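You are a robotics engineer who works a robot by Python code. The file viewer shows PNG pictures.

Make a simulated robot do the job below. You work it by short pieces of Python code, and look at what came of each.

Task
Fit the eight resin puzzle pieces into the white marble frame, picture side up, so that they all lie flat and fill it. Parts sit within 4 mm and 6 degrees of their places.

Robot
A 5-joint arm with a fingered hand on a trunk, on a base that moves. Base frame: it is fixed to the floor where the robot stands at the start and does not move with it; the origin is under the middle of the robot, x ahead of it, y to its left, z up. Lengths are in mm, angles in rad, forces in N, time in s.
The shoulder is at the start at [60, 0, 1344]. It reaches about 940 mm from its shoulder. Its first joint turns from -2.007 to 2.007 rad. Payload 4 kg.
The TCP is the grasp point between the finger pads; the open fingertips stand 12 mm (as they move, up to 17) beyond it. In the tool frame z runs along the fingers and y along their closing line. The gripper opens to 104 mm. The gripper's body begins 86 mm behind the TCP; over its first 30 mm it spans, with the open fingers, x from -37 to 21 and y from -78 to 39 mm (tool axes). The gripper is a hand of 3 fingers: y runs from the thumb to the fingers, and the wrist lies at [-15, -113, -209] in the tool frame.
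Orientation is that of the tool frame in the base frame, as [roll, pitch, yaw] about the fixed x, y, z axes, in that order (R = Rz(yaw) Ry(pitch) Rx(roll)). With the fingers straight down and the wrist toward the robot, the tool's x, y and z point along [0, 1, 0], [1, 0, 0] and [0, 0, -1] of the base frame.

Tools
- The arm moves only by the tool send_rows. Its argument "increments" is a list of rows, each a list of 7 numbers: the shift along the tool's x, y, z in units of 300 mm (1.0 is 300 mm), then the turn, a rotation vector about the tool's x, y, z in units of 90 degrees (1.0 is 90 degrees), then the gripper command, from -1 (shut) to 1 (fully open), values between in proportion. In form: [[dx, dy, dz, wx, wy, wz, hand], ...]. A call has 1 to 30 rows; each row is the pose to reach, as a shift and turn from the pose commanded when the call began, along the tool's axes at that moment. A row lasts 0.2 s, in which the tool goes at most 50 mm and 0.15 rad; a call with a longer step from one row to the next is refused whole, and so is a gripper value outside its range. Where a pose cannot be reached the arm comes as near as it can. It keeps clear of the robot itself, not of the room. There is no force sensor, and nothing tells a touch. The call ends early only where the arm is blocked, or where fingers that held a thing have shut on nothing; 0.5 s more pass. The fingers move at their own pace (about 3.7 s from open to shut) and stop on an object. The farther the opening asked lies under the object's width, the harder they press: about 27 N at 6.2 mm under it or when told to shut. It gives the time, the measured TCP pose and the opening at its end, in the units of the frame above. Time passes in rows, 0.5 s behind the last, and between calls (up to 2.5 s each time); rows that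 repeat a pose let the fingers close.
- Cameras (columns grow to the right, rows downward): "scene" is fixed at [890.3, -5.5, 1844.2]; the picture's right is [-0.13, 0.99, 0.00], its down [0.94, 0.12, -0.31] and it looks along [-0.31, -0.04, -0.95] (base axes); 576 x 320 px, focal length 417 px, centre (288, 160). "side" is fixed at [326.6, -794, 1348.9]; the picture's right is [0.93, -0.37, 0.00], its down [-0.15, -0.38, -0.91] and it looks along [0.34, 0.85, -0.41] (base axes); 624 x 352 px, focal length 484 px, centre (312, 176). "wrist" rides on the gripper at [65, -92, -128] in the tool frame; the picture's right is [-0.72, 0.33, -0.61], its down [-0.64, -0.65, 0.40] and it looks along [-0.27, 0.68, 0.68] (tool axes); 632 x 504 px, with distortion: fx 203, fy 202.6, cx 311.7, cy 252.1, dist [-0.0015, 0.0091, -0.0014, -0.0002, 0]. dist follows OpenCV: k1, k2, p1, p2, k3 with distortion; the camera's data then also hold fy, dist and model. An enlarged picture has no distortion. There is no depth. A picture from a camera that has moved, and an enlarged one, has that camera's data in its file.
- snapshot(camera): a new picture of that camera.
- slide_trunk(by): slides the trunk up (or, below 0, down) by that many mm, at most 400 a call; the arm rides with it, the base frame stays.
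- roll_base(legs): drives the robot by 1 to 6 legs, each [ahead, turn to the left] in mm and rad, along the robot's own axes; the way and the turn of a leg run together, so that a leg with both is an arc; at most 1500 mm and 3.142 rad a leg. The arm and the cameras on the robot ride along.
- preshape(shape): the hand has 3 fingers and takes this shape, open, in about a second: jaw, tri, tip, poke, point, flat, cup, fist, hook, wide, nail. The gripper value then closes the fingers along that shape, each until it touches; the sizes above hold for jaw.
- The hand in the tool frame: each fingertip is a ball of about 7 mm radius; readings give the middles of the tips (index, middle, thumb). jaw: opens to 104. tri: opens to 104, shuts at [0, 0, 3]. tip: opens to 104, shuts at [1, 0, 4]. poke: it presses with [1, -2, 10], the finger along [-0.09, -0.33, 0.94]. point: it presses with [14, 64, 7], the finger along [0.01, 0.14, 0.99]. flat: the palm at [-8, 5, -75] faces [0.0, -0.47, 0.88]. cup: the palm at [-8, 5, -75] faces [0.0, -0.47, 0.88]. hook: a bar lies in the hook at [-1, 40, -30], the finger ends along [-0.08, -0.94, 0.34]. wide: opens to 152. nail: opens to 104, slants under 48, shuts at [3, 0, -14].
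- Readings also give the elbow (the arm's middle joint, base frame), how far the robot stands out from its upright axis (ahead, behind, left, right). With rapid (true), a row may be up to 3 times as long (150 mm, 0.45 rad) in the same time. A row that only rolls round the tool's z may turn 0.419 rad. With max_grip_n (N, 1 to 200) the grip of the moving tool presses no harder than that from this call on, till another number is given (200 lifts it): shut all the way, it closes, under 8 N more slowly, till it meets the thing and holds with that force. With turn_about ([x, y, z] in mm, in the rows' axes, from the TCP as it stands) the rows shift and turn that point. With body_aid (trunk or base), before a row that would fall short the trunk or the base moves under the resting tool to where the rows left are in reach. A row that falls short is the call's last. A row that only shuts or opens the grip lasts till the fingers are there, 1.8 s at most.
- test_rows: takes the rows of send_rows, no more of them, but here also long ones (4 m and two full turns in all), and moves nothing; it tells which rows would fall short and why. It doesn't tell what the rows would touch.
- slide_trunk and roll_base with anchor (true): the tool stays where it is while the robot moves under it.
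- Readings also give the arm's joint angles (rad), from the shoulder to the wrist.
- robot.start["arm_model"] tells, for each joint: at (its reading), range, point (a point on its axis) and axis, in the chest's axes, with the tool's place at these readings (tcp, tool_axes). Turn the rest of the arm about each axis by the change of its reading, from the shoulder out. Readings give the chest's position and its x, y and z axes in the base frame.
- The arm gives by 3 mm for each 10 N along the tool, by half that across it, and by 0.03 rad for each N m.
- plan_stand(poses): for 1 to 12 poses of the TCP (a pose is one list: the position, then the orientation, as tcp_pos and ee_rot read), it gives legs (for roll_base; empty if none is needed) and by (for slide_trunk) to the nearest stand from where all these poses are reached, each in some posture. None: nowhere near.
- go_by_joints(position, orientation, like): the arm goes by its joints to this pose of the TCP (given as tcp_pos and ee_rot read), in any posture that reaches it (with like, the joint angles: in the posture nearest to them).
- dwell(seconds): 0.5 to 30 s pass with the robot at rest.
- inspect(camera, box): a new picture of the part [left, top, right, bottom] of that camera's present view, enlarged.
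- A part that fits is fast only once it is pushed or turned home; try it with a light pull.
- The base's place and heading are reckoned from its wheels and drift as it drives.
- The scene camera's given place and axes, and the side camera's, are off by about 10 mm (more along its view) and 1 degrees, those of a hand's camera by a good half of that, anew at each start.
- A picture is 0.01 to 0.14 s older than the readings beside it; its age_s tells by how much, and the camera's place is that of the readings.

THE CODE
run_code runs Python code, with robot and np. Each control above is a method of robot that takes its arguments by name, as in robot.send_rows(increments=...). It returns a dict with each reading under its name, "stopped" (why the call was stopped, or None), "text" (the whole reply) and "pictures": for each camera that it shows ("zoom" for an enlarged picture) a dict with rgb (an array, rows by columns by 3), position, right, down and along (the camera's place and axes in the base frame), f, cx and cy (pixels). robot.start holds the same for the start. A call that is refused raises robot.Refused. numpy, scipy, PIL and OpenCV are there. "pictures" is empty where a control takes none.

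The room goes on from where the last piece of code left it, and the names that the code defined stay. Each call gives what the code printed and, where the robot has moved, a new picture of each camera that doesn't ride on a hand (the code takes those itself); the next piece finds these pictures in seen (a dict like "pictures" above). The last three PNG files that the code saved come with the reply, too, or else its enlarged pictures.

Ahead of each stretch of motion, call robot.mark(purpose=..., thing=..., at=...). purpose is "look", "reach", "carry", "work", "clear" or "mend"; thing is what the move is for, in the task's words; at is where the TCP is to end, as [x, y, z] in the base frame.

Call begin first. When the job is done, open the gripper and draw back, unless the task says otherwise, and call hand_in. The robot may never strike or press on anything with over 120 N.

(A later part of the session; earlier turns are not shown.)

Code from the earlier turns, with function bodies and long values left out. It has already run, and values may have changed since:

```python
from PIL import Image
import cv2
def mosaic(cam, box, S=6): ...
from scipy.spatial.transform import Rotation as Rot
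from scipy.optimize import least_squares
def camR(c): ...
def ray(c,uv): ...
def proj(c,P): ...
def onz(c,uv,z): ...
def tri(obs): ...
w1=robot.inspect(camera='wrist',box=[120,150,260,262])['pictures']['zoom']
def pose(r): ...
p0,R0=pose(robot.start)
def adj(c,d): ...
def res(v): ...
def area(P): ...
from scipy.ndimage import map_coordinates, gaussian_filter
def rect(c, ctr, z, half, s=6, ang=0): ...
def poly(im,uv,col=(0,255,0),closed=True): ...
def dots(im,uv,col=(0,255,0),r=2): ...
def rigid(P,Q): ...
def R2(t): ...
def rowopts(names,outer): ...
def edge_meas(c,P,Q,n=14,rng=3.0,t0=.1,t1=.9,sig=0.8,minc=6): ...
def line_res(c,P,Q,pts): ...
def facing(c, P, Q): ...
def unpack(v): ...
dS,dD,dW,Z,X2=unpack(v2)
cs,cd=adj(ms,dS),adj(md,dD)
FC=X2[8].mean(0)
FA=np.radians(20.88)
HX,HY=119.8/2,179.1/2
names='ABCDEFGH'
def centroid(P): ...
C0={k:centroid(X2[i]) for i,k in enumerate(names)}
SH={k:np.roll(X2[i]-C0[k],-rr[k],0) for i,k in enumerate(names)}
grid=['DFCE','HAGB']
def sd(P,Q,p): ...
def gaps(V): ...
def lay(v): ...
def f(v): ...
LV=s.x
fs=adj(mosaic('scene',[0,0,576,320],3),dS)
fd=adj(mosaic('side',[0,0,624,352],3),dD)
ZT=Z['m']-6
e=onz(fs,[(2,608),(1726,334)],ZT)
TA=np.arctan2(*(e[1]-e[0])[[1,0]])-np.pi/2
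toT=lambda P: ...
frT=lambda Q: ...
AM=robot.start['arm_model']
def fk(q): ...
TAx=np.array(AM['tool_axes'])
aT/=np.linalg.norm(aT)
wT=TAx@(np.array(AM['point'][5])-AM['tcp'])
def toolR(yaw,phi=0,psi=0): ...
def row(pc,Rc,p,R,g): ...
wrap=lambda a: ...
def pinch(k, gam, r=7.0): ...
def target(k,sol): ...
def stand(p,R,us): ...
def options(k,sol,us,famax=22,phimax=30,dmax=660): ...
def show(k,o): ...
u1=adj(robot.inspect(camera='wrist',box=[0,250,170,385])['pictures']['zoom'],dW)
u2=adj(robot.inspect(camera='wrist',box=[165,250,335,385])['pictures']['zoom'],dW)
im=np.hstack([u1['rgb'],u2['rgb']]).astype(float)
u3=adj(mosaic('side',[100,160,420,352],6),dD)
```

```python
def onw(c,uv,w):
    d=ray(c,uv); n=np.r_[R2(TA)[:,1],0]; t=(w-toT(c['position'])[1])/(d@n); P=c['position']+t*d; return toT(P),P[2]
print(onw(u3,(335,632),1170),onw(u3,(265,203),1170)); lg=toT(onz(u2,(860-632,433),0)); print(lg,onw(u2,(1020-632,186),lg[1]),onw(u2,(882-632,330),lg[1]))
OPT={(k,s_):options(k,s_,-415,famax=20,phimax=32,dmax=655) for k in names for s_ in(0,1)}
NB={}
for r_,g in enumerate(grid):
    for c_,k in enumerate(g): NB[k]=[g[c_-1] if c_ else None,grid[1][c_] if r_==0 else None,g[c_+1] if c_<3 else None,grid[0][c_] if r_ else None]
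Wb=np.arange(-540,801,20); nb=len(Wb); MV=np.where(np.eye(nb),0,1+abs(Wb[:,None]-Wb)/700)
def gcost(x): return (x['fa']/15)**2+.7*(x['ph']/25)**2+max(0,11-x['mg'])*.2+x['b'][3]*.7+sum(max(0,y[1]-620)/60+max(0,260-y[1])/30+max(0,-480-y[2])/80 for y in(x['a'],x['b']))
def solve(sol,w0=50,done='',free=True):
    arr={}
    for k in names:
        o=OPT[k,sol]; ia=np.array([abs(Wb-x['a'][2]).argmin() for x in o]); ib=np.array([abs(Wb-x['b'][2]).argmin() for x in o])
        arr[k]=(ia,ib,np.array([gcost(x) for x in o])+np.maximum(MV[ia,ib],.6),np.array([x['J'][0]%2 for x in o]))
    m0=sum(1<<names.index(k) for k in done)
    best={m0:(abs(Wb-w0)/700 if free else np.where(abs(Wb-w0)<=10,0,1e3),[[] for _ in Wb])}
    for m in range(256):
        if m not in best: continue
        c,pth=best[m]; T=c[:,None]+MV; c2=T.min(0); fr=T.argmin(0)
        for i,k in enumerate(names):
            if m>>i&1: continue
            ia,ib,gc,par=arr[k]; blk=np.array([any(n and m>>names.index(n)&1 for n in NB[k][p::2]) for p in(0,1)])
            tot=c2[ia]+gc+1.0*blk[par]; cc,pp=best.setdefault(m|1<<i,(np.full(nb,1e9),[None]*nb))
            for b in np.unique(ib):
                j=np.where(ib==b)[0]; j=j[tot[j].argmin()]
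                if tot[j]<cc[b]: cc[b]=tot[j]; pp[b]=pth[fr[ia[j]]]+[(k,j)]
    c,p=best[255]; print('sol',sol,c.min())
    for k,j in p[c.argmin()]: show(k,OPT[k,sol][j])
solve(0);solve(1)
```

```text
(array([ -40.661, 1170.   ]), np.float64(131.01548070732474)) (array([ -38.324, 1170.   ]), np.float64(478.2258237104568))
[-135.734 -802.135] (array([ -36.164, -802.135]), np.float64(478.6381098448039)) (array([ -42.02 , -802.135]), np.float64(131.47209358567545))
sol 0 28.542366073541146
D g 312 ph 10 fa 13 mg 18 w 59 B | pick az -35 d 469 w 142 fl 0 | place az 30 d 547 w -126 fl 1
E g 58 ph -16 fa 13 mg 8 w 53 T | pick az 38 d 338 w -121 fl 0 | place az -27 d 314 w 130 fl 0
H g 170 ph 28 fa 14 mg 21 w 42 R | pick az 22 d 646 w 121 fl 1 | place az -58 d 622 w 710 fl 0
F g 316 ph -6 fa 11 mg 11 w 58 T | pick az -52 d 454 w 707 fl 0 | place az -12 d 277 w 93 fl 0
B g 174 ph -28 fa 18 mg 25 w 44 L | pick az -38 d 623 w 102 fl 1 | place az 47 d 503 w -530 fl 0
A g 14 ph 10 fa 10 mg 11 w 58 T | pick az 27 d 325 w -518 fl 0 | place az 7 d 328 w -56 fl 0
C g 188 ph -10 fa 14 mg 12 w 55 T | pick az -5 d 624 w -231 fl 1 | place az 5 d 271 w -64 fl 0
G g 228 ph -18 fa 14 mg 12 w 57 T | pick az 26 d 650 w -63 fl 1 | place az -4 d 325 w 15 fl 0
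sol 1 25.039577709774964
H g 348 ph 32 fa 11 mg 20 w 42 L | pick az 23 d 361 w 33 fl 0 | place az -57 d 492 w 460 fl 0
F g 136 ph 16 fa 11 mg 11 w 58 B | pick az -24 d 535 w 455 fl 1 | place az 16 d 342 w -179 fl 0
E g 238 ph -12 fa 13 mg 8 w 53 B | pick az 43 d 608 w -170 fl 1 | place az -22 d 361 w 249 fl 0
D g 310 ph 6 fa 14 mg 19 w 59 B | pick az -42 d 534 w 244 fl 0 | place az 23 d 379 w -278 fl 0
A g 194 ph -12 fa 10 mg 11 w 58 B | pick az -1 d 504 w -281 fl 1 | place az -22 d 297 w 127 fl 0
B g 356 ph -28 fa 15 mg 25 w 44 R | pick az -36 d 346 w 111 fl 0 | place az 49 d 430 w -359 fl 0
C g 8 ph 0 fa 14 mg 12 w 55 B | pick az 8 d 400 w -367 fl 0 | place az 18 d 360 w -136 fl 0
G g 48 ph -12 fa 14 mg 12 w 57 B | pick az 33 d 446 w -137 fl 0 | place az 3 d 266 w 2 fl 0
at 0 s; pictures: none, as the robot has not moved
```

```python
import time
Rz=lambda a:Rot.from_rotvec([0,0,a]).as_matrix(); Ry=lambda a:Rot.from_rotvec([0,a,0]).as_matrix(); Rx=lambda a:Rot.from_rotvec([a,0,0]).as_matrix()
RV=lambda v:Rot.from_rotvec(v).as_matrix(); rv=lambda R:Rot.from_matrix(R).as_rotvec()
def H4(p,R): T=np.eye(4);T[:3,:3]=R;T[:3,3]=p;return T
inv=np.linalg.inv
def ap(T,P): return np.asarray(P,float)@T[:3,:3].T+T[:3,3]
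aT=np.array([0,aT[1],aT[2]]);aT/=np.linalg.norm(aT)
Ra=np.array([aT,[1,0,0],np.cross(aT,[1,0,0])])
SHO=np.array([60.,0]); L1,L2=341.5,356.6
def mpose(p,pit,rol):
    Rl=Ry(pit)@Rx(rol)@Ra; l=-(Rl@wT)[1]; d=np.asarray(p)[:2]-SHO
    az=np.arctan2(d[1],d[0])-np.arcsin(l/np.linalg.norm(d)); return H4(p,Rz(az)@Rl)
def mpar(T):
    W=ap(T,wT); az=np.arctan2(W[1],W[0]-60); M=Rz(-az)@T[:3,:3]@Ra.T; pit=np.arctan2(-M[2,0],M[0,0]); N=Ry(-pit)@M
    return np.r_[T[:3,3],pit,np.arctan2(N[2,1]-N[1,2],N[1,1]+N[2,2])],M[1,0]
def ik(T,zs):
    m,_=mpar(T);W=ap(T,wT);r=np.hypot(W[0]-60,W[1]);h=W[2]-zs;D=np.hypot(r,h)
    c=(D*D-L1*L1-L2*L2)/(2*L1*L2); q3=np.arccos(min(1,c)); q2=np.arctan2(r,h)-np.arctan2(L2*np.sin(q3),L1+L2*np.cos(q3))
    return np.array([-np.arctan2(W[1],W[0]-60),q2,q3,m[3]+np.pi/2-q2-q3,m[4],D])
print(mpar(H4(p0,R0)),ik(H4(p0,R0),1344))
t=time.time(); r=robot.test_rows(increments=[[0,0,0,0,0,0,1]]); print(r,time.time()-t)
t=time.time(); r=robot.test_rows(increments=[[8,0,0,0,0,0,1]]); print(r,time.time()-t)
t=time.time(); r=robot.inspect(camera='wrist',box=[0,0,210,168]); print(time.time()-t, r.keys())
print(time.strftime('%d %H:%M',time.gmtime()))
```

```text
(array([ 400.   , -198.4  , 1022.5  ,    0.426,    0.04 ]), np.float64(0.009396302551489617)) [  0.576   1.134   2.339  -1.476   0.04  272.967]
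{'stopped': None, 'text': 'every row is in reach\nfingertips at the last pose, as now bent (base frame): [[447.0, -223.0, 1047.0], [439.0, -238.0, 1046.0], [359.0, -169.0, 992.0]]', 'every row is in reach': '', 'fingertips at the last pose, as now bent (base frame)': [[447.0, -223.0, 1047.0], [439.0, -238.0, 1046.0], [359.0, -169.0, 992.0]], 'pictures': {}} 0.11063885688781738
Traceback (most recent call last):
  File "code12", line 23, in <module>
    t=time.time(); r=robot.test_rows(increments=[[8,0,0,0,0,0,1]]); print(r,time.time()-t)
                     ~~~~~~~~~~~~~~~^^^^^^^^^^^^^^^^^^^^^^^^^^^^^^
Refused: 8 is not a number from -5 to 5
at 0 s; pictures: scene, side
```

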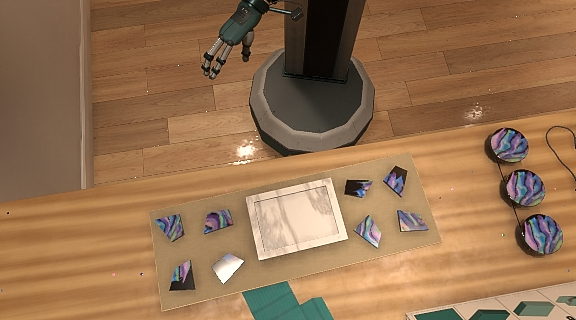

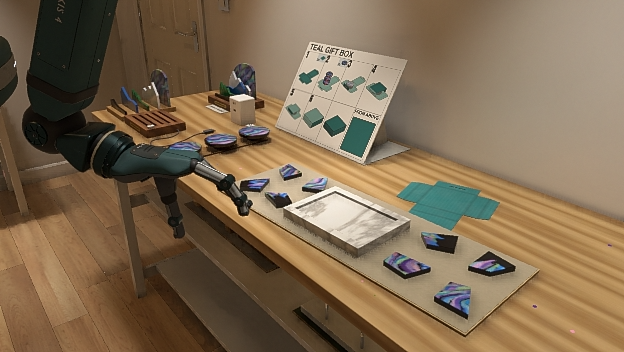

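```python
_ik=ik
def ik(T,zs): return _ik(T,zs)+[0,-.108,.213,-.105,0,0]
def kabsch(A,B):
    a,b=A.mean(0),B.mean(0); u,_,vt=np.linalg.svd((B-b).T@(A-a)); R=u@np.diag([1,1,np.linalg.det(u@vt)])@vt; return H4(b-R@a,R)
KEY='fingertips at the last pose, as now bent (base frame)'
last=robot.start
def cmdpose(n=10):
    g=np.random.default_rng(1); A=[];B=[]
    for i in range(n):
        if i%2==0: d=g.normal(size=3); d*=3/np.linalg.norm(d)
        else: d=-d*.97
        r=robot.test_rows(increments=[[*map(float,d),0,0,0,1]]); A.append(np.mean(last['fingertips'],0)+d*300); B.append(np.mean(r[KEY],0))
    A,B=np.array(A),np.array(B); T=kabsch(A,B); return T,np.abs(ap(T,A)-B).max()
t=time.time(); Tc,e=cmdpose(); print(Tc,e,time.time()-t,mpar(Tc),rv(R0.T@Tc[:3,:3]))
pf,Rf=fk(robot.start['joint angles']); print(mpar(H4(pf,Rf)))
t=time.time(); r=robot.inspect(camera='wrist',box=[0,0,210,168]); print(time.time()-t, r.keys())
for g in (306,309,312,315,318,321):
    gam=np.radians(g)+TA; pc=pinch('D',gam)
    s=least_squares(lambda x:mpar(H4([*(C0['D']+pc['mid']),867],toolR(gam,x[0])))[1],[0.1]); T=H4([*(C0['D']+pc['mid']),867],toolR(gam,s.x[0]))
    Tt,th=target('D',0)
    print(g,round(pc['fa'],1),round(pc['mg'],1),round(pc['w'],1),np.degrees(s.x),ik(T,1214),np.round(stand(Tt+R2(th)@pc['mid'],toolR(gam+th,s.x[0]),-392)))
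```

```text
[[   0.553    0.721    0.417  400.495]
 [   0.832   -0.501   -0.237 -197.925]
 [   0.038    0.478   -0.878 1022.239]
 [   0.       0.       0.       1.   ]] 0.3836118531378929 6.962222099304199 (array([ 400.495, -197.925, 1022.239,    0.426,    0.042]), np.float64(-0.0008114344776512258)) [-0.    -0.003  0.002]
(array([ 400.565, -198.062, -322.041,    0.426,    0.042]), np.float64(0.00027954594286065177))
0.9336748123168945 dict_keys(['stopped', 'text', '3.05 times; it has an f, cx and cy of its own', 'pictures'])
306 18.8 19.5 59.0 [19.248] [  0.232   1.365   0.865   0.195   0.526 661.37 ] [  35.  552. -145.    1.]
309 15.1 19.6 58.8 [16.57] [  0.23    1.379   0.824   0.239   0.459 665.757] [  35.  548. -148.    1.]
312 13.5 17.6 58.7 [14.036] [  0.228   1.393   0.785   0.279   0.394 669.711] [  35.  545. -150.    1.]
315 17.1 15.7 58.9 [11.619] [  0.226   1.406   0.748   0.314   0.329 673.24 ] [  35.  542. -154.    1.]
318 20.8 13.8 59.3 [9.293] [  0.224   1.42    0.714   0.345   0.265 676.352] [  35.  540. -157.    1.]
321 24.5 11.9 59.9 [7.039] [  0.222   1.433   0.681   0.372   0.202 679.058] [  35.  539. -161.    1.]
at 0 s; pictures: scene, side, 159_zoom.png
```

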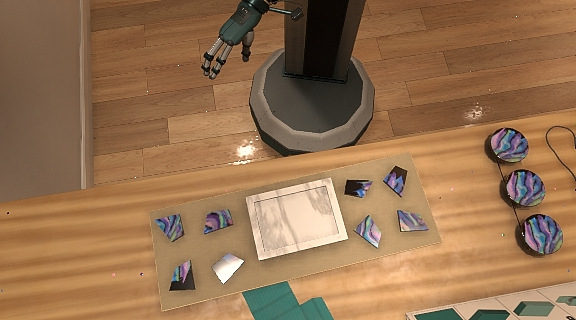

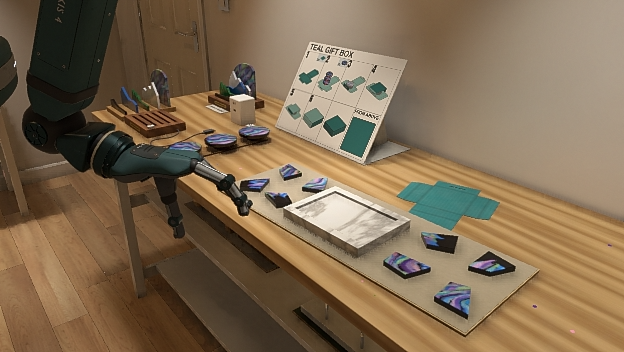

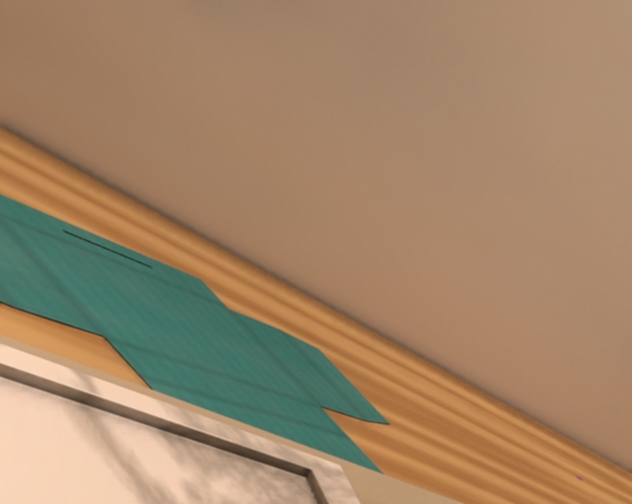

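```python
from scipy.interpolate import BSpline
GR=104.; ZS=1344.3; LOG=[]
def path(ms_,vmax=42,wmax=.125,nmin=3):
    P=np.array([mpar(Tc)[0]]+[np.asarray(m,float) for m in ms_]); n=len(P); k=min(2,n-1)
    sp=BSpline(np.r_[[0]*k,np.linspace(0,1,n-k+1),[1]*k],P,k); u=np.linspace(0,1,201); Ts=[mpose(m[:3],m[3],m[4]) for m in sp(u)]
    c=np.r_[0,np.cumsum([max(np.linalg.norm(b[:3,3]-a[:3,3])/vmax,np.linalg.norm(rv(a[:3,:3].T@b[:3,:3]))/wmax)+1e-9 for a,b in zip(Ts,Ts[1:])])]
    N=nmin
    while True:
        i=np.arange(N); w=np.minimum(1,np.minimum(i+.8,N-i-.4)/2.5)
        if w.sum()>=c[-1]: break
        N+=1
    s=np.cumsum(w)/w.sum()*c[-1]
    return [mpose(m[:3],m[3],m[4]) for m in sp(np.interp(s,c,u))]
def torows(T0,Ts,gs): return [[float(a) for a in row(T0[:3,3],T0[:3,:3],T[:3,3],T[:3,:3],np.clip(g/52-1,-1,1))] for T,g in zip(Ts,gs)]
def brief(r): print({k:r[k] for k in('stopped','t','tcp_pos','gripper_width','fingertips','joint angles','robot x, y, heading','chest position') if k in r})
def send(Ts,grip=None,test=True,**kw):
    global Tc,GR,last
    gs=list(grip) if np.ndim(grip) else [GR if grip is None else grip]*len(Ts)
    nch=int(np.ceil(len(Ts)/30)); 
    for idx in np.array_split(np.arange(len(Ts)),nch):
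        rows=torows(Tc,[Ts[i] for i in idx],[gs[i] for i in idx])
        if test:
            t=robot.test_rows(increments=rows)['text']
            if not t.startswith('every row'): raise RuntimeError(t)
        last=robot.send_rows(increments=rows,**kw); Tc=Ts[idx[-1]].copy(); GR=gs[idx[-1]]
        if last['stopped']: print(last['text']); raise RuntimeError(last['stopped'])
    brief(last); Tf=H4(*fk(last['joint angles'])); print(' fk-cmd',Tf[:3,3]+[0,0,ZS]-Tc[:3,3],rv(Tc[:3,:3].T@Tf[:3,:3]))
    return last
def trunk(by):
    global ZS,last
    last=robot.slide_trunk(by=by); ZS+=by; Tc[2,3]+=by; brief(last)
gam=np.radians(311)+TA; pc=pinch('D',gam); R=toolR(gam,np.radians(14.9))
pg=np.r_[C0['D']+pc['mid'],Z['top']-2]-R@[0,0,9]
mD=mpar(H4(pg,R))[0]; print(mD)
robot.mark(purpose='reach',thing='resin puzzle piece',at=[float(a) for a in pg])
last=robot.preshape(shape='tip'); brief(last)
send(path([mD+[0,0,130+45,0,0]]),grip=78)
trunk(-130); print(last['text'])
Image.fromarray(robot.snapshot(camera='wrist')['pictures']['wrist']['rgb']).save('a.png')
```

```text
[ 825.893 -151.961  866.503    0.882    0.413]
{'stopped': None, 't': 0.9, 'tcp_pos': [400.0, -198.5, 1022.5], 'gripper_width': 102.9, 'fingertips': [[0.7, 57.6, 3.1], [-9.2, -4.0, -42.7], [-0.7, -59.6, 2.7]], 'joint angles': [0.569, 1.026, 0.0, 2.552, 0.0, -1.581, 0.042], 'robot x, y, heading': [-1.9, 1.5, 0.003], 'chest position': [0.6, -0.1, 1343.2]}
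{'stopped': None, 't': 4.1, 'tcp_pos': [823.1, -153.8, 1041.3], 'gripper_width': 77.5, 'fingertips': [[0.3, 45.9, 4.1], [-8.7, -3.4, -47.7], [0.2, -46.7, 2.1]], 'joint angles': [0.234, 1.267, 0.0, 0.904, 0.0, 0.281, 0.41], 'robot x, y, heading': [-1.9, 1.5, 0.003], 'chest position': [0.4, -0.1, 1343.3]}
 fk-cmd [-2.316 -1.242  0.921] [-0.001 -0.002 -0.001]
{'stopped': None, 't': 6.3, 'tcp_pos': [823.8, -152.5, 911.6], 'gripper_width': 77.5, 'fingertips': [[0.3, 45.9, 4.1], [-8.7, -3.4, -47.7], [0.2, -46.7, 2.1]], 'joint angles': [0.232, 1.271, 0.0, 0.904, 0.0, 0.278, 0.41], 'robot x, y, heading': [-1.9, 1.5, 0.003], 'chest position': [-0.1, 0.5, 1215.8]}
t: 6.3
tcp_pos: [823.8, -152.5, 911.6]
ee_rot: [3.139, -0.257, 1.014]
gripper_width: 77.5
shape: tip
fingertips: [[0.3, 45.9, 4.1], [-8.7, -3.4, -47.7], [0.2, -46.7, 2.1]]
joint angles: [0.232, 1.271, 0.0, 0.904, 0.0, 0.278, 0.41]
elbow: [385.0, -76.8, 1282.1]
trunk travel left (down, up): [-727.0, 263.0]
robot x, y, heading: [-1.9, 1.5, 0.003]
stands out: [876.0, 286.0, 326.0, 326.0]
chest position: [-0.1, 0.5, 1215.8]
chest axes: [[1.0, 0.0, 0.0], [0.0, 1.0, 0.0], [0.0, 0.0, 1.0]]
at 6 s; pictures: scene, side, a.png
```

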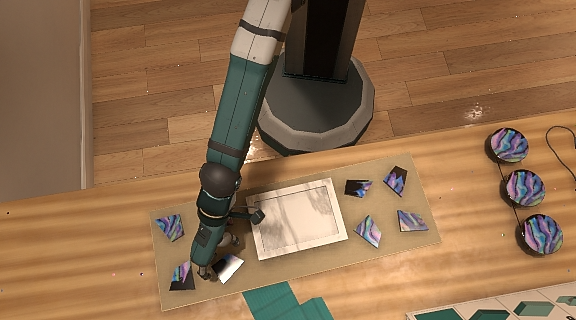

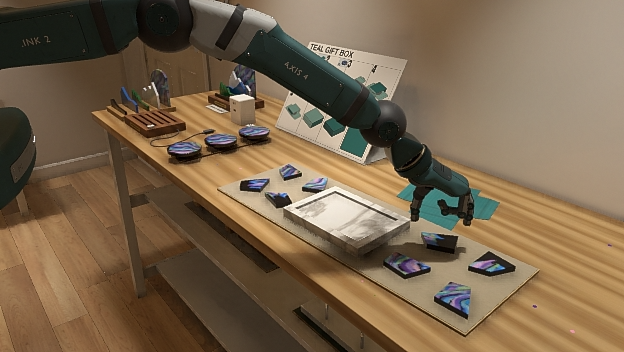

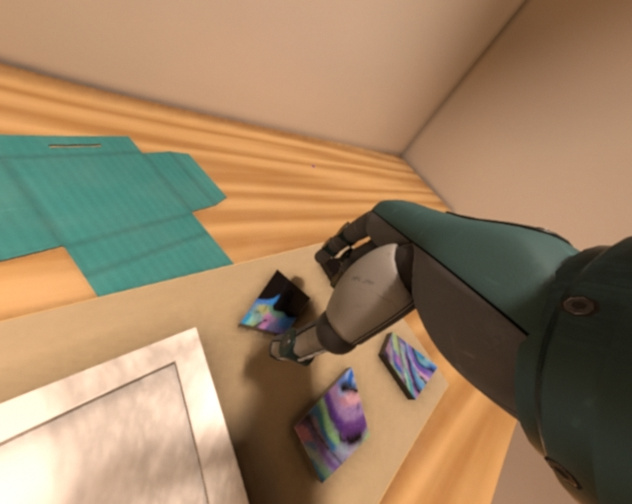

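```python
TH=Z['top']-Z['m']
POSE={k:H4([*C0[k],Z['top']],np.eye(3)) for k in names}
GOAL={k:H4([*target(k,0)[0],Z['fl']+TH],Rz(target(k,0)[1])) for k in names}
TFR=H4([*FC,Z['f']],Rz(FA))
sq=np.array([[-1,-1],[-1,1],[1,1],[1,-1.]])
def setpose(c,T):
    o=dict(c); o.update(position=T[:3,3],right=T[:3,0],down=T[:3,1],along=T[:3,2]); return o
def camT(c): return H4(c['position'],camR(c))
BASE={k:robot.start['pictures'][k] for k in('scene','side','wrist')}
CT={'scene':camT(cs),'side':camT(cd)}
def shot(cam,uv,S):
    H,W=BASE[cam]['rgb'].shape[:2]; w,h=W/S,H/S
    x=int(np.clip(uv[0]-w/2,0,W-w)); y=int(np.clip(uv[1]-h/2,0,H-h))
    z=robot.inspect(camera=cam,box=[x,y,x+int(w),y+int(h)])['pictures']['zoom']
    z['_g']=(z['rgb'],gaussian_filter(z['rgb'].astype(np.float32),(.8,.8,0)))
    return setpose(z,CT[cam]) if cam in CT else z
def look(cam,P,S=6): return shot(cam,proj(setpose(BASE[cam],CT[cam]),P),S)
def piece_edges(k,T,cpos):
    q=ap(inv(T),cpos); V=SH[k]; E=[]; fc=[facing({'position':q},V[j],V[(j+1)%4]) for j in range(4)]
    for j in range(4):
        P,Q=V[j],V[(j+1)%4]
        if fc[j]: E+=[(np.r_[P,-.45],np.r_[Q,-.45],1),(np.r_[P,-TH],np.r_[Q,-TH],.5)]
        else: E.append((np.r_[P,0],np.r_[Q,0],1))
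        if fc[j]!=fc[j-1]: E.append((np.r_[P,-1],np.r_[P,-TH+1],1))
    return E
def frame_edges(cpos):
    q=ap(inv(TFR),cpos); E=[]; O=sq*[153.65/2,213.3/2]; I=sq*[HX,HY]; dz=Z['fl']-Z['f']
    for j in range(4):
        E.append((np.r_[O[j],0],np.r_[O[(j+1)%4],0],1))
        if not facing({'position':q},I[j],I[(j+1)%4]): E+=[(np.r_[I[j],0],np.r_[I[(j+1)%4],0],1),(np.r_[I[j],dz],np.r_[I[(j+1)%4],dz],.3)]
    return E
def world_edges(cpos,skip=''):
    E=[(ap(TFR,a),ap(TFR,b),w) for a,b,w in frame_edges(cpos)]
    for k in names:
        if k not in skip: E+=[(ap(POSE[k],a),ap(POSE[k],b),w) for a,b,w in piece_edges(k,POSE[k],cpos)]
    return E
HANDPOLY=np.array([(632,225),(575,235),(380,195),(335,222),(308,255),(322,285),(318,315),(268,338),(268,365),(345,362),(405,322),(445,385),(512,425),(530,504),(632,504)],np.int32)
HM=np.zeros((504,632),np.uint8); cv2.fillPoly(HM,[HANDPOLY],1)
def hidden(P,cpos,poses):
    # occlusion by piece prisms and by the frame's rim
    h=np.zeros(len(P),bool)
    for k,T in poses.items():
        Ti=inv(T); a=ap(Ti,P); d=ap(Ti,cpos)-a; V=SH[k]; E=np.roll(V,-1,0)-V; N=np.c_[-E[:,1],E[:,0]]; N/=np.linalg.norm(N,axis=1)[:,None]
        Nn=np.r_[np.c_[N,np.zeros(4)],[[0,0,1],[0,0,-1]]]; hh=np.r_[(N*V).sum(1),0,TH]-.15
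        den=d@Nn.T; t=(hh-a@Nn.T)/np.where(abs(den)<1e-9,1e-9,den)
        h|=np.maximum(np.where(den<0,t,-9).max(1),0)<np.where(den>0,t,9).min(1)
    Ti=inv(TFR); a=ap(Ti,P); d=ap(Ti,cpos)-a; x=a-d*(a[:,2]/d[:,2])[:,None]
    h|=(a[:,2]<-.5)&(abs(x[:,0])<78)&(abs(x[:,1])<108)&~((abs(x[:,0])<HX-.3)&(abs(x[:,1])<HY-.3)&(abs(a[:,0])<HX+1)&(abs(a[:,1])<HY+1))
    return h
def samples(E,step=3.):
    P=[];D=[];W=[]
    for a,b,w in E:
        L=np.linalg.norm(b-a); n=max(2,int((L-4)/step)); t=np.linspace(2/L,1-2/L,n)
        P.append(a+t[:,None]*(b-a));D.append(np.tile((b-a)/L,(n,1)));W+=[w]*n
    return np.vstack(P),np.vstack(D),np.array(W)
def inview(c,P,m=10):
    uv=proj(c,P); H,W=c['rgb'].shape[:2]
    return ((P-c['position'])@c['along']>30)&(uv[:,0]>m)&(uv[:,0]<W-m)&(uv[:,1]>m)&(uv[:,1]<H-m)
def handfree(T,P):
    uv=np.round(proj(setpose(BASE['wrist'],T),P)).astype(int); return HM[np.clip(uv[:,1],0,503),np.clip(uv[:,0],0,631)]==0
def search(c,P,D,rng,minc=5):
    g=c['_g'][1]; m=proj(c,P); t=proj(c,P+D*.5)-m; t/=np.linalg.norm(t,axis=1)[:,None]; n=np.c_[-t[:,1],t[:,0]]
    ss=np.arange(-rng-.5,rng+.51,.25); pts=m[:,None,None]+ss[None,:,None,None]*n[:,None,None]+np.linspace(-2.5,2.5,5)[None,None,:,None]*t[:,None,None]
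    pr=np.stack([map_coordinates(g[...,ch],[pts[...,1],pts[...,0]],order=1,mode='nearest').mean(2) for ch in range(3)],-1)
    d=np.linalg.norm(pr[:,4:]-pr[:,:-4],axis=2); s2=ss[2:-2]; j=d.argmax(1); dm=d.max(1)
    w=np.maximum(d-.75*dm[:,None],0)*(abs(np.arange(len(s2))-j[:,None])<=6)+1e-12
    ok=(j>=2)&(j<len(s2)-2)&(dm>minc)
    return m+n*((w@s2)/w.sum(1))[:,None],n,ok
def dT(x,c): R=RV(x[3:]); return H4(c+x[:3]-R@c,R)
def localize(ims,T,skip='',coarse=20,held=None,verbose=True):
    P,D,W=samples(world_edges(T[:3,3],skip))
    def vis(T):
        ps={k:POSE[k] for k in names if k not in skip}
        if held: ps[held[0]]=T@held[1]
        return ~hidden(P,T[:3,3],ps)&handfree(T,P)
    ctr=ap(T,[0,60,190.])
    if coarse:
        for rngc,st,angs,sg in((coarse,2,np.arange(-3,3.1,1)*min(1,coarse/20),5),(3,1,np.arange(-.8,.81,.4),2.5)):
            ok=vis(T); G=np.stack(np.meshgrid(*[np.arange(-rngc,rngc+.1,st)]*2),-1).reshape(-1,2); G=np.c_[G,np.zeros(len(G))]; sc=np.zeros((len(angs),len(G)))
            for im in ims:
                c=setpose(im,T); o=ok&inview(c,P)&(W==1)
                if o.sum()<3: continue
                g=np.log(cv2.GaussianBlur(im['rgb'].astype(np.float32).mean(2),(0,0),sg)+15); gy,gx=np.gradient(g)
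                t=proj(c,P[o]+D[o])-proj(c,P[o]); t/=np.linalg.norm(t,axis=1)[:,None]
                for i,a in enumerate(angs):
                    uv=proj(c,(P[o]-ctr)@Rz(np.radians(a)).T+ctr+G[:,None]).round().astype(int); x=np.clip(uv[...,0],0,631);y=np.clip(uv[...,1],0,503)
                    sc[i]+=np.sqrt(abs(-gx[y,x]*t[:,1]+gy[y,x]*t[:,0])).sum(1)
            i,j=np.unravel_index(sc.argmax(),sc.shape); T=inv(dT(np.r_[G[j],0,0,np.radians(angs[i])],ctr))@T
            if verbose: print(' coarse',G[j],angs[i])
    for rng in(9,5,3,3):
        ok=vis(T); M=[]
        for im in ims:
            c=setpose(im,T); o=np.where(ok&inview(c,P))[0]
            if len(o)<3: continue
            q,n,g=search(c,P[o],D[o],rng); M.append((c,P[o][g],q[g],n[g],W[o][g]))
        s=least_squares(lambda x:np.concatenate([((proj(c,ap(dT(x,ctr),p))-q)*n).sum(1)*w for c,p,q,n,w in M]+[x*[.1,.1,.1,30,30,30]]),np.zeros(6),loss='cauchy',f_scale=rng/6,x_scale=[1,1,1,.01,.01,.01])
        T=inv(dT(s.x,ctr))@T
    if verbose: print(' localize n',len(s.fun),'med',np.median(abs(s.fun)).round(2),'inl',(abs(s.fun)<1).mean().round(2))
    return T
def overlay(c,E,poses=None,col=(0,255,0)):
    im=c['rgb'].copy(); P,D,W=samples(E,4); o=inview(c,P,0)
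    if poses is not None: o&=~hidden(P,c['position'],poses)
    dots(im,proj(c,P[o]),col,.6); return im
def save(name,ims,ncol=2):
    h=max(i.shape[0] for i in ims); w=max(i.shape[1] for i in ims); nr=-(-len(ims)//ncol); can=np.zeros((nr*h,ncol*w,3),np.uint8)
    for n,i in enumerate(ims): can[n//ncol*h:n//ncol*h+i.shape[0],n%ncol*w:n%ncol*w+i.shape[1]]=i
    Image.fromarray(can).save(name)
WB=[(105,400),(300,330),(330,420),(110,250)]
ims=[shot('wrist',uv,3) for uv in WB]
HE0=inv(H4(*pose(last)))@camT(ims[0]); print(HE0, inv(H4(p0,R0))@camT(BASE['wrist']))
Twc=localize(ims,camT(ims[0])); print(Twc[:3,3]-ims[0]['position'],rv(Twc[:3,:3]@camR(ims[0]).T))
save('a.png',[overlay(setpose(i,Twc),world_edges(Twc[:3,3]),POSE) for i in ims])
Tt=H4(*pose(last)); tp=ap(Tt,last['fingertips'])[[0,2]]
sd_=look('side',Tt[:3,3]); sc_=look('scene',Tt[:3,3]); wz=[setpose(shot('wrist',uv,6),Twc) for uv in[(330,260),(285,345)]]
o=[]
for c in (sd_,sc_,*wz):
    im=(255*(c['rgb']/255)**.6).astype(np.uint8)
    for p in tp: dots(im,proj(c,p),r=7*c['f']/((p-c['position'])@c['along']))
    o.append(cv2.resize(im,None,fx=1.5,fy=1.5,interpolation=cv2.INTER_CUBIC))
save('b.png',o)
```

```text
[[  -0.719   -0.641   -0.269   64.619]
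 [   0.326   -0.653    0.684  -93.489]
 [  -0.613    0.404    0.679 -127.394]
 [   0.       0.       0.       1.   ]] [[  -0.719   -0.64    -0.272   65.793]
 [   0.324   -0.654    0.684  -92.111]
 [  -0.615    0.403    0.677 -128.859]
 [   0.       0.       0.       1.   ]]
 coarse [6. 6. 0.] 0.0
 coarse [0. 0. 0.] 0.40000000000000013
 localize n 392 med 0.23 inl 0.91
[-4.032 -5.074  0.476] [-0.003  0.008 -0.004]
at 6 s; pictures: a.png, b.png
```

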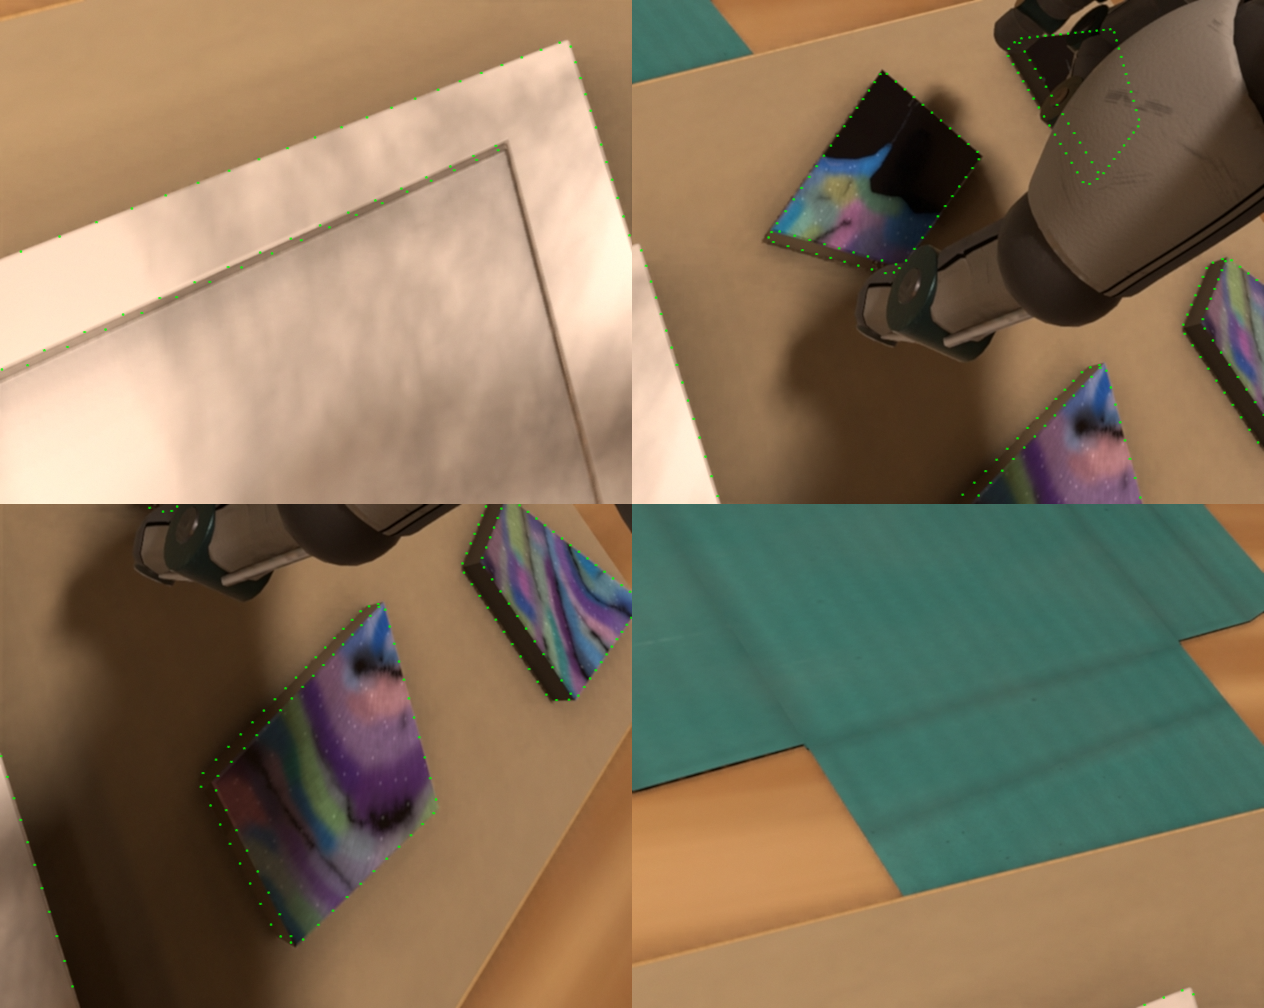

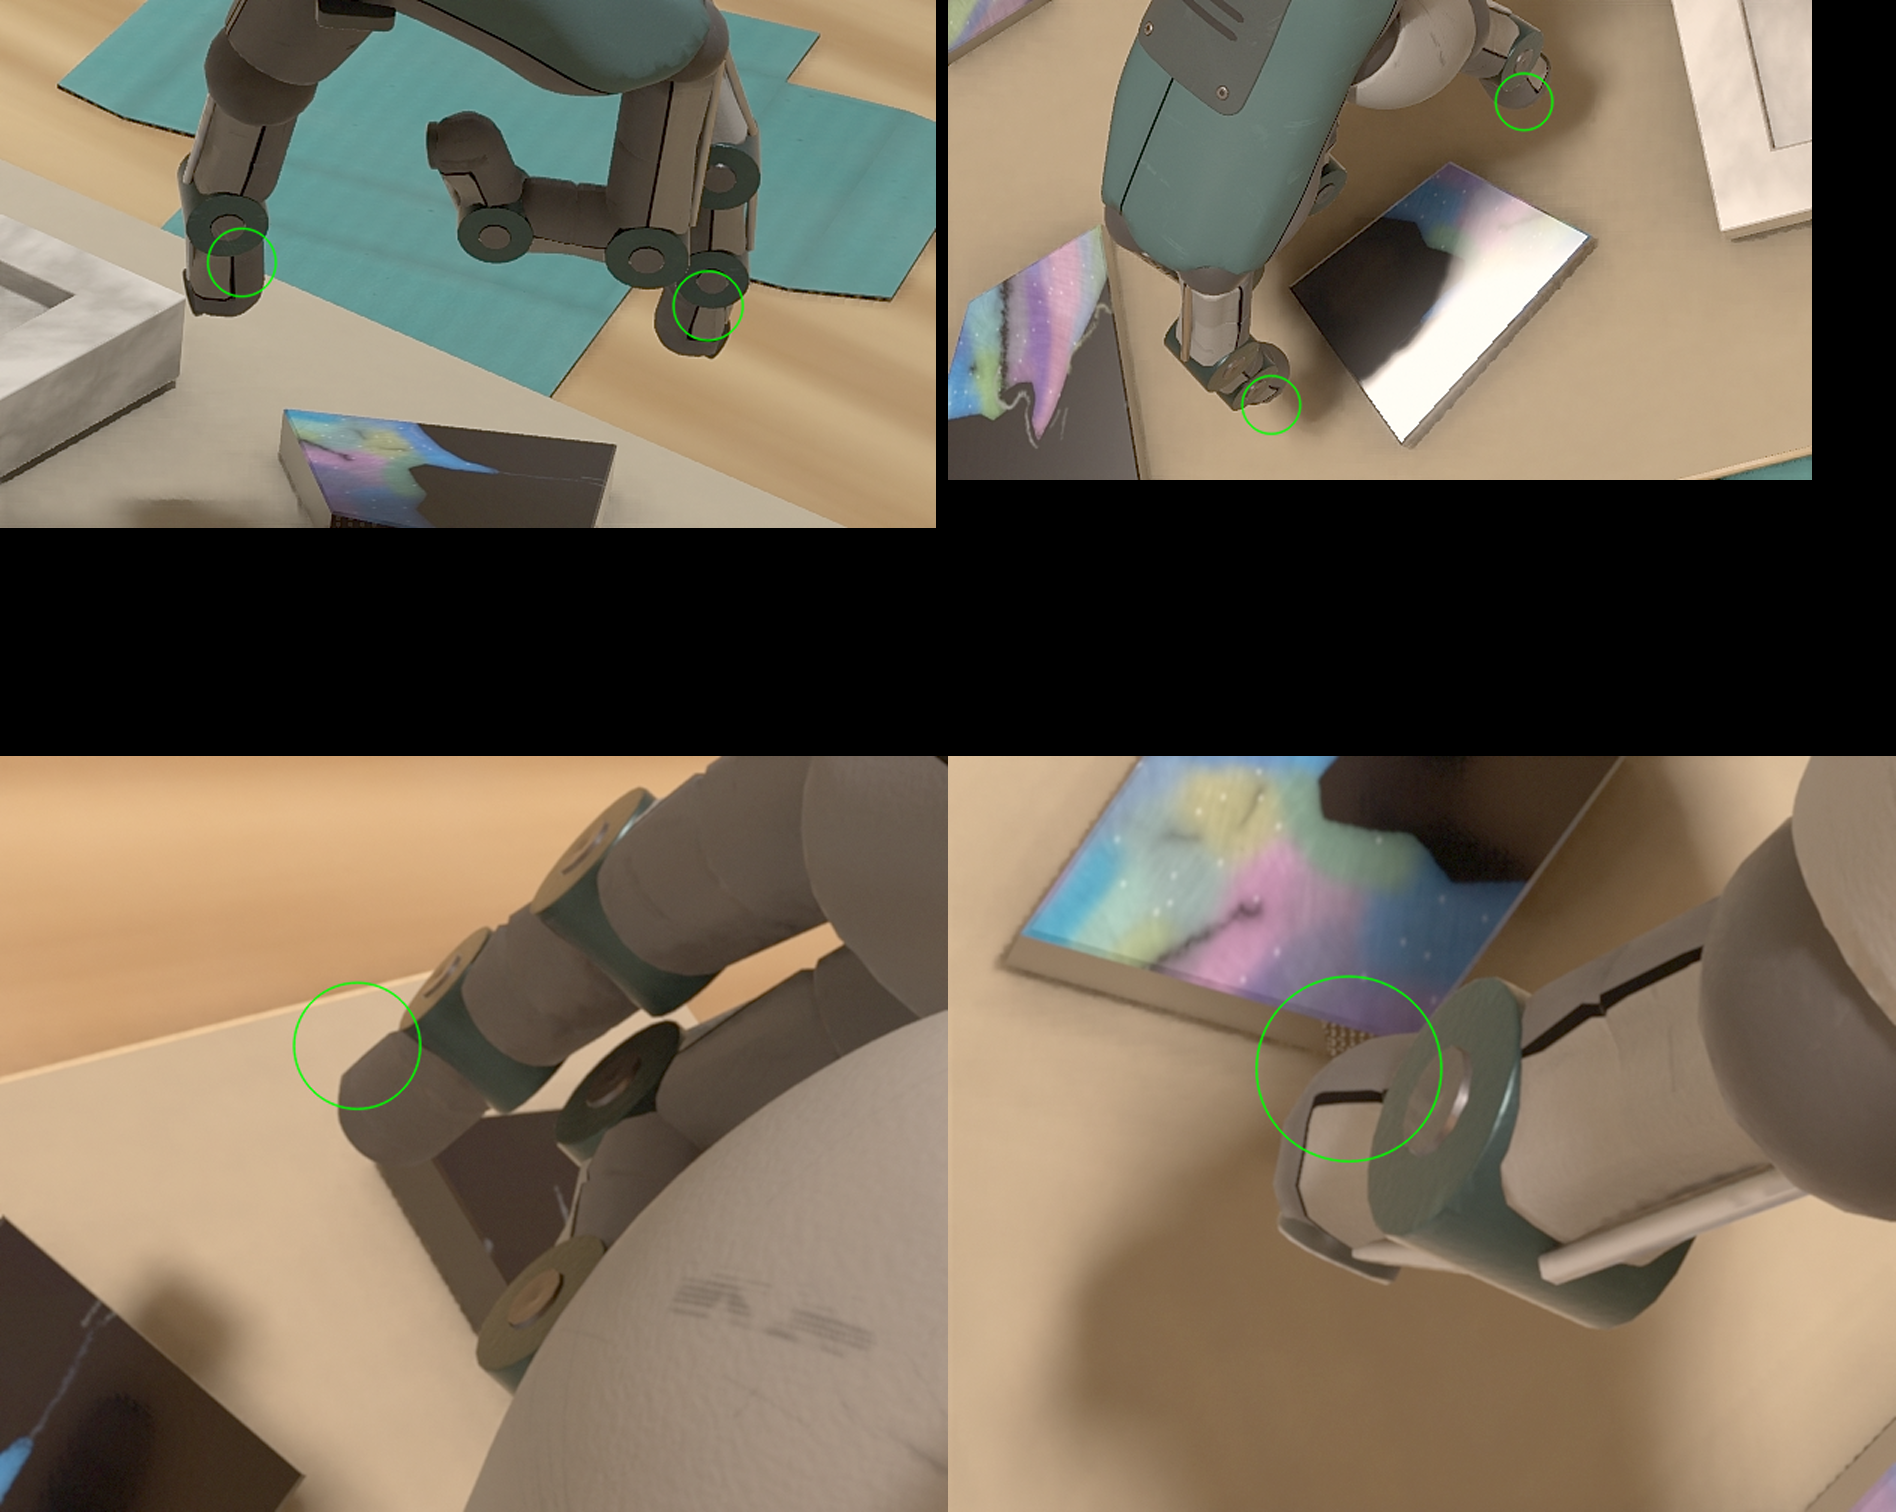

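```python
f15=lambda x,y,ox=0,oy=0:((x-ox+.5)/1.5-.5,(y-oy+.5)/1.5-.5)
Pi,e1=tri([(sd_,f15(690,322)),(sc_,f15(1262,368,948)),(wz[0],f15(403,1103,0,756))])
Pt,e2=tri([(sd_,f15(228,279)),(sc_,f15(1519,78,948)),(wz[1],f15(1378,1135,948,756))])
print(Pi-tp[0],e1,Pt-tp[1],e2,np.linalg.norm(Pi-Pt),np.linalg.norm(tp[0]-tp[1]))
def Tfk(r=None):
    r=r or last; T=H4(*fk(r['joint angles'])); u,_,vt=np.linalg.svd(T[:3,:3]); T[:3,:3]=u@vt; T[2,3]+=ZS; return T
Tf=Tfk(); tf=ap(Tf,last['fingertips'])[[0,2]]; print(Pi-tf[0],Pt-tf[1])
Tw=Tf.copy(); Tw[:3,3]+=(Pi+Pt-tf[0]-tf[1])/2
HE=inv(Tw)@Twc; print(HE, rv(HE0[:3,:3].T@HE[:3,:3]))
Ts0=H4(*fk(robot.start['joint angles'])); Ts0[2,3]+=1344.3
Tw0=camT(adj(w1,dW))@inv(HE); print('start',Tw0[:3,3]-Ts0[:3,3],rv(Tw0[:3,:3]@Ts0[:3,:3].T))
o=[]
for c in (sd_,sc_,*wz):
    im=(255*(c['rgb']/255)**.6).astype(np.uint8)
    for p in ap(Tw,last['fingertips']): dots(im,proj(c,p),r=7*c['f']/((p-c['position'])@c['along']))
    o.append(cv2.resize(im,None,fx=1.5,fy=1.5,interpolation=cv2.INTER_CUBIC))
save('b.png',o)
LOG.append((Tfk(),Twc.copy(),0))
```

```text
[-7.672 -3.961  0.164] [0.323 0.481 0.332] [-5.013 -2.438 -1.509] [0.375 0.664 0.39 ] 91.17849388766639 92.62164973698108
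[-7.183 -4.991  2.137] [-4.45  -3.341  0.317]
[[  -0.718   -0.639   -0.277   64.548]
 [   0.323   -0.658    0.681  -90.713]
 [  -0.617    0.399    0.678 -128.471]
 [   0.       0.       0.       1.   ]] [-0.007  0.005  0.   ]
start [ 0.002 -0.77  -0.536] [-0.002  0.006  0.001]
at 6 s; pictures: b.png
```

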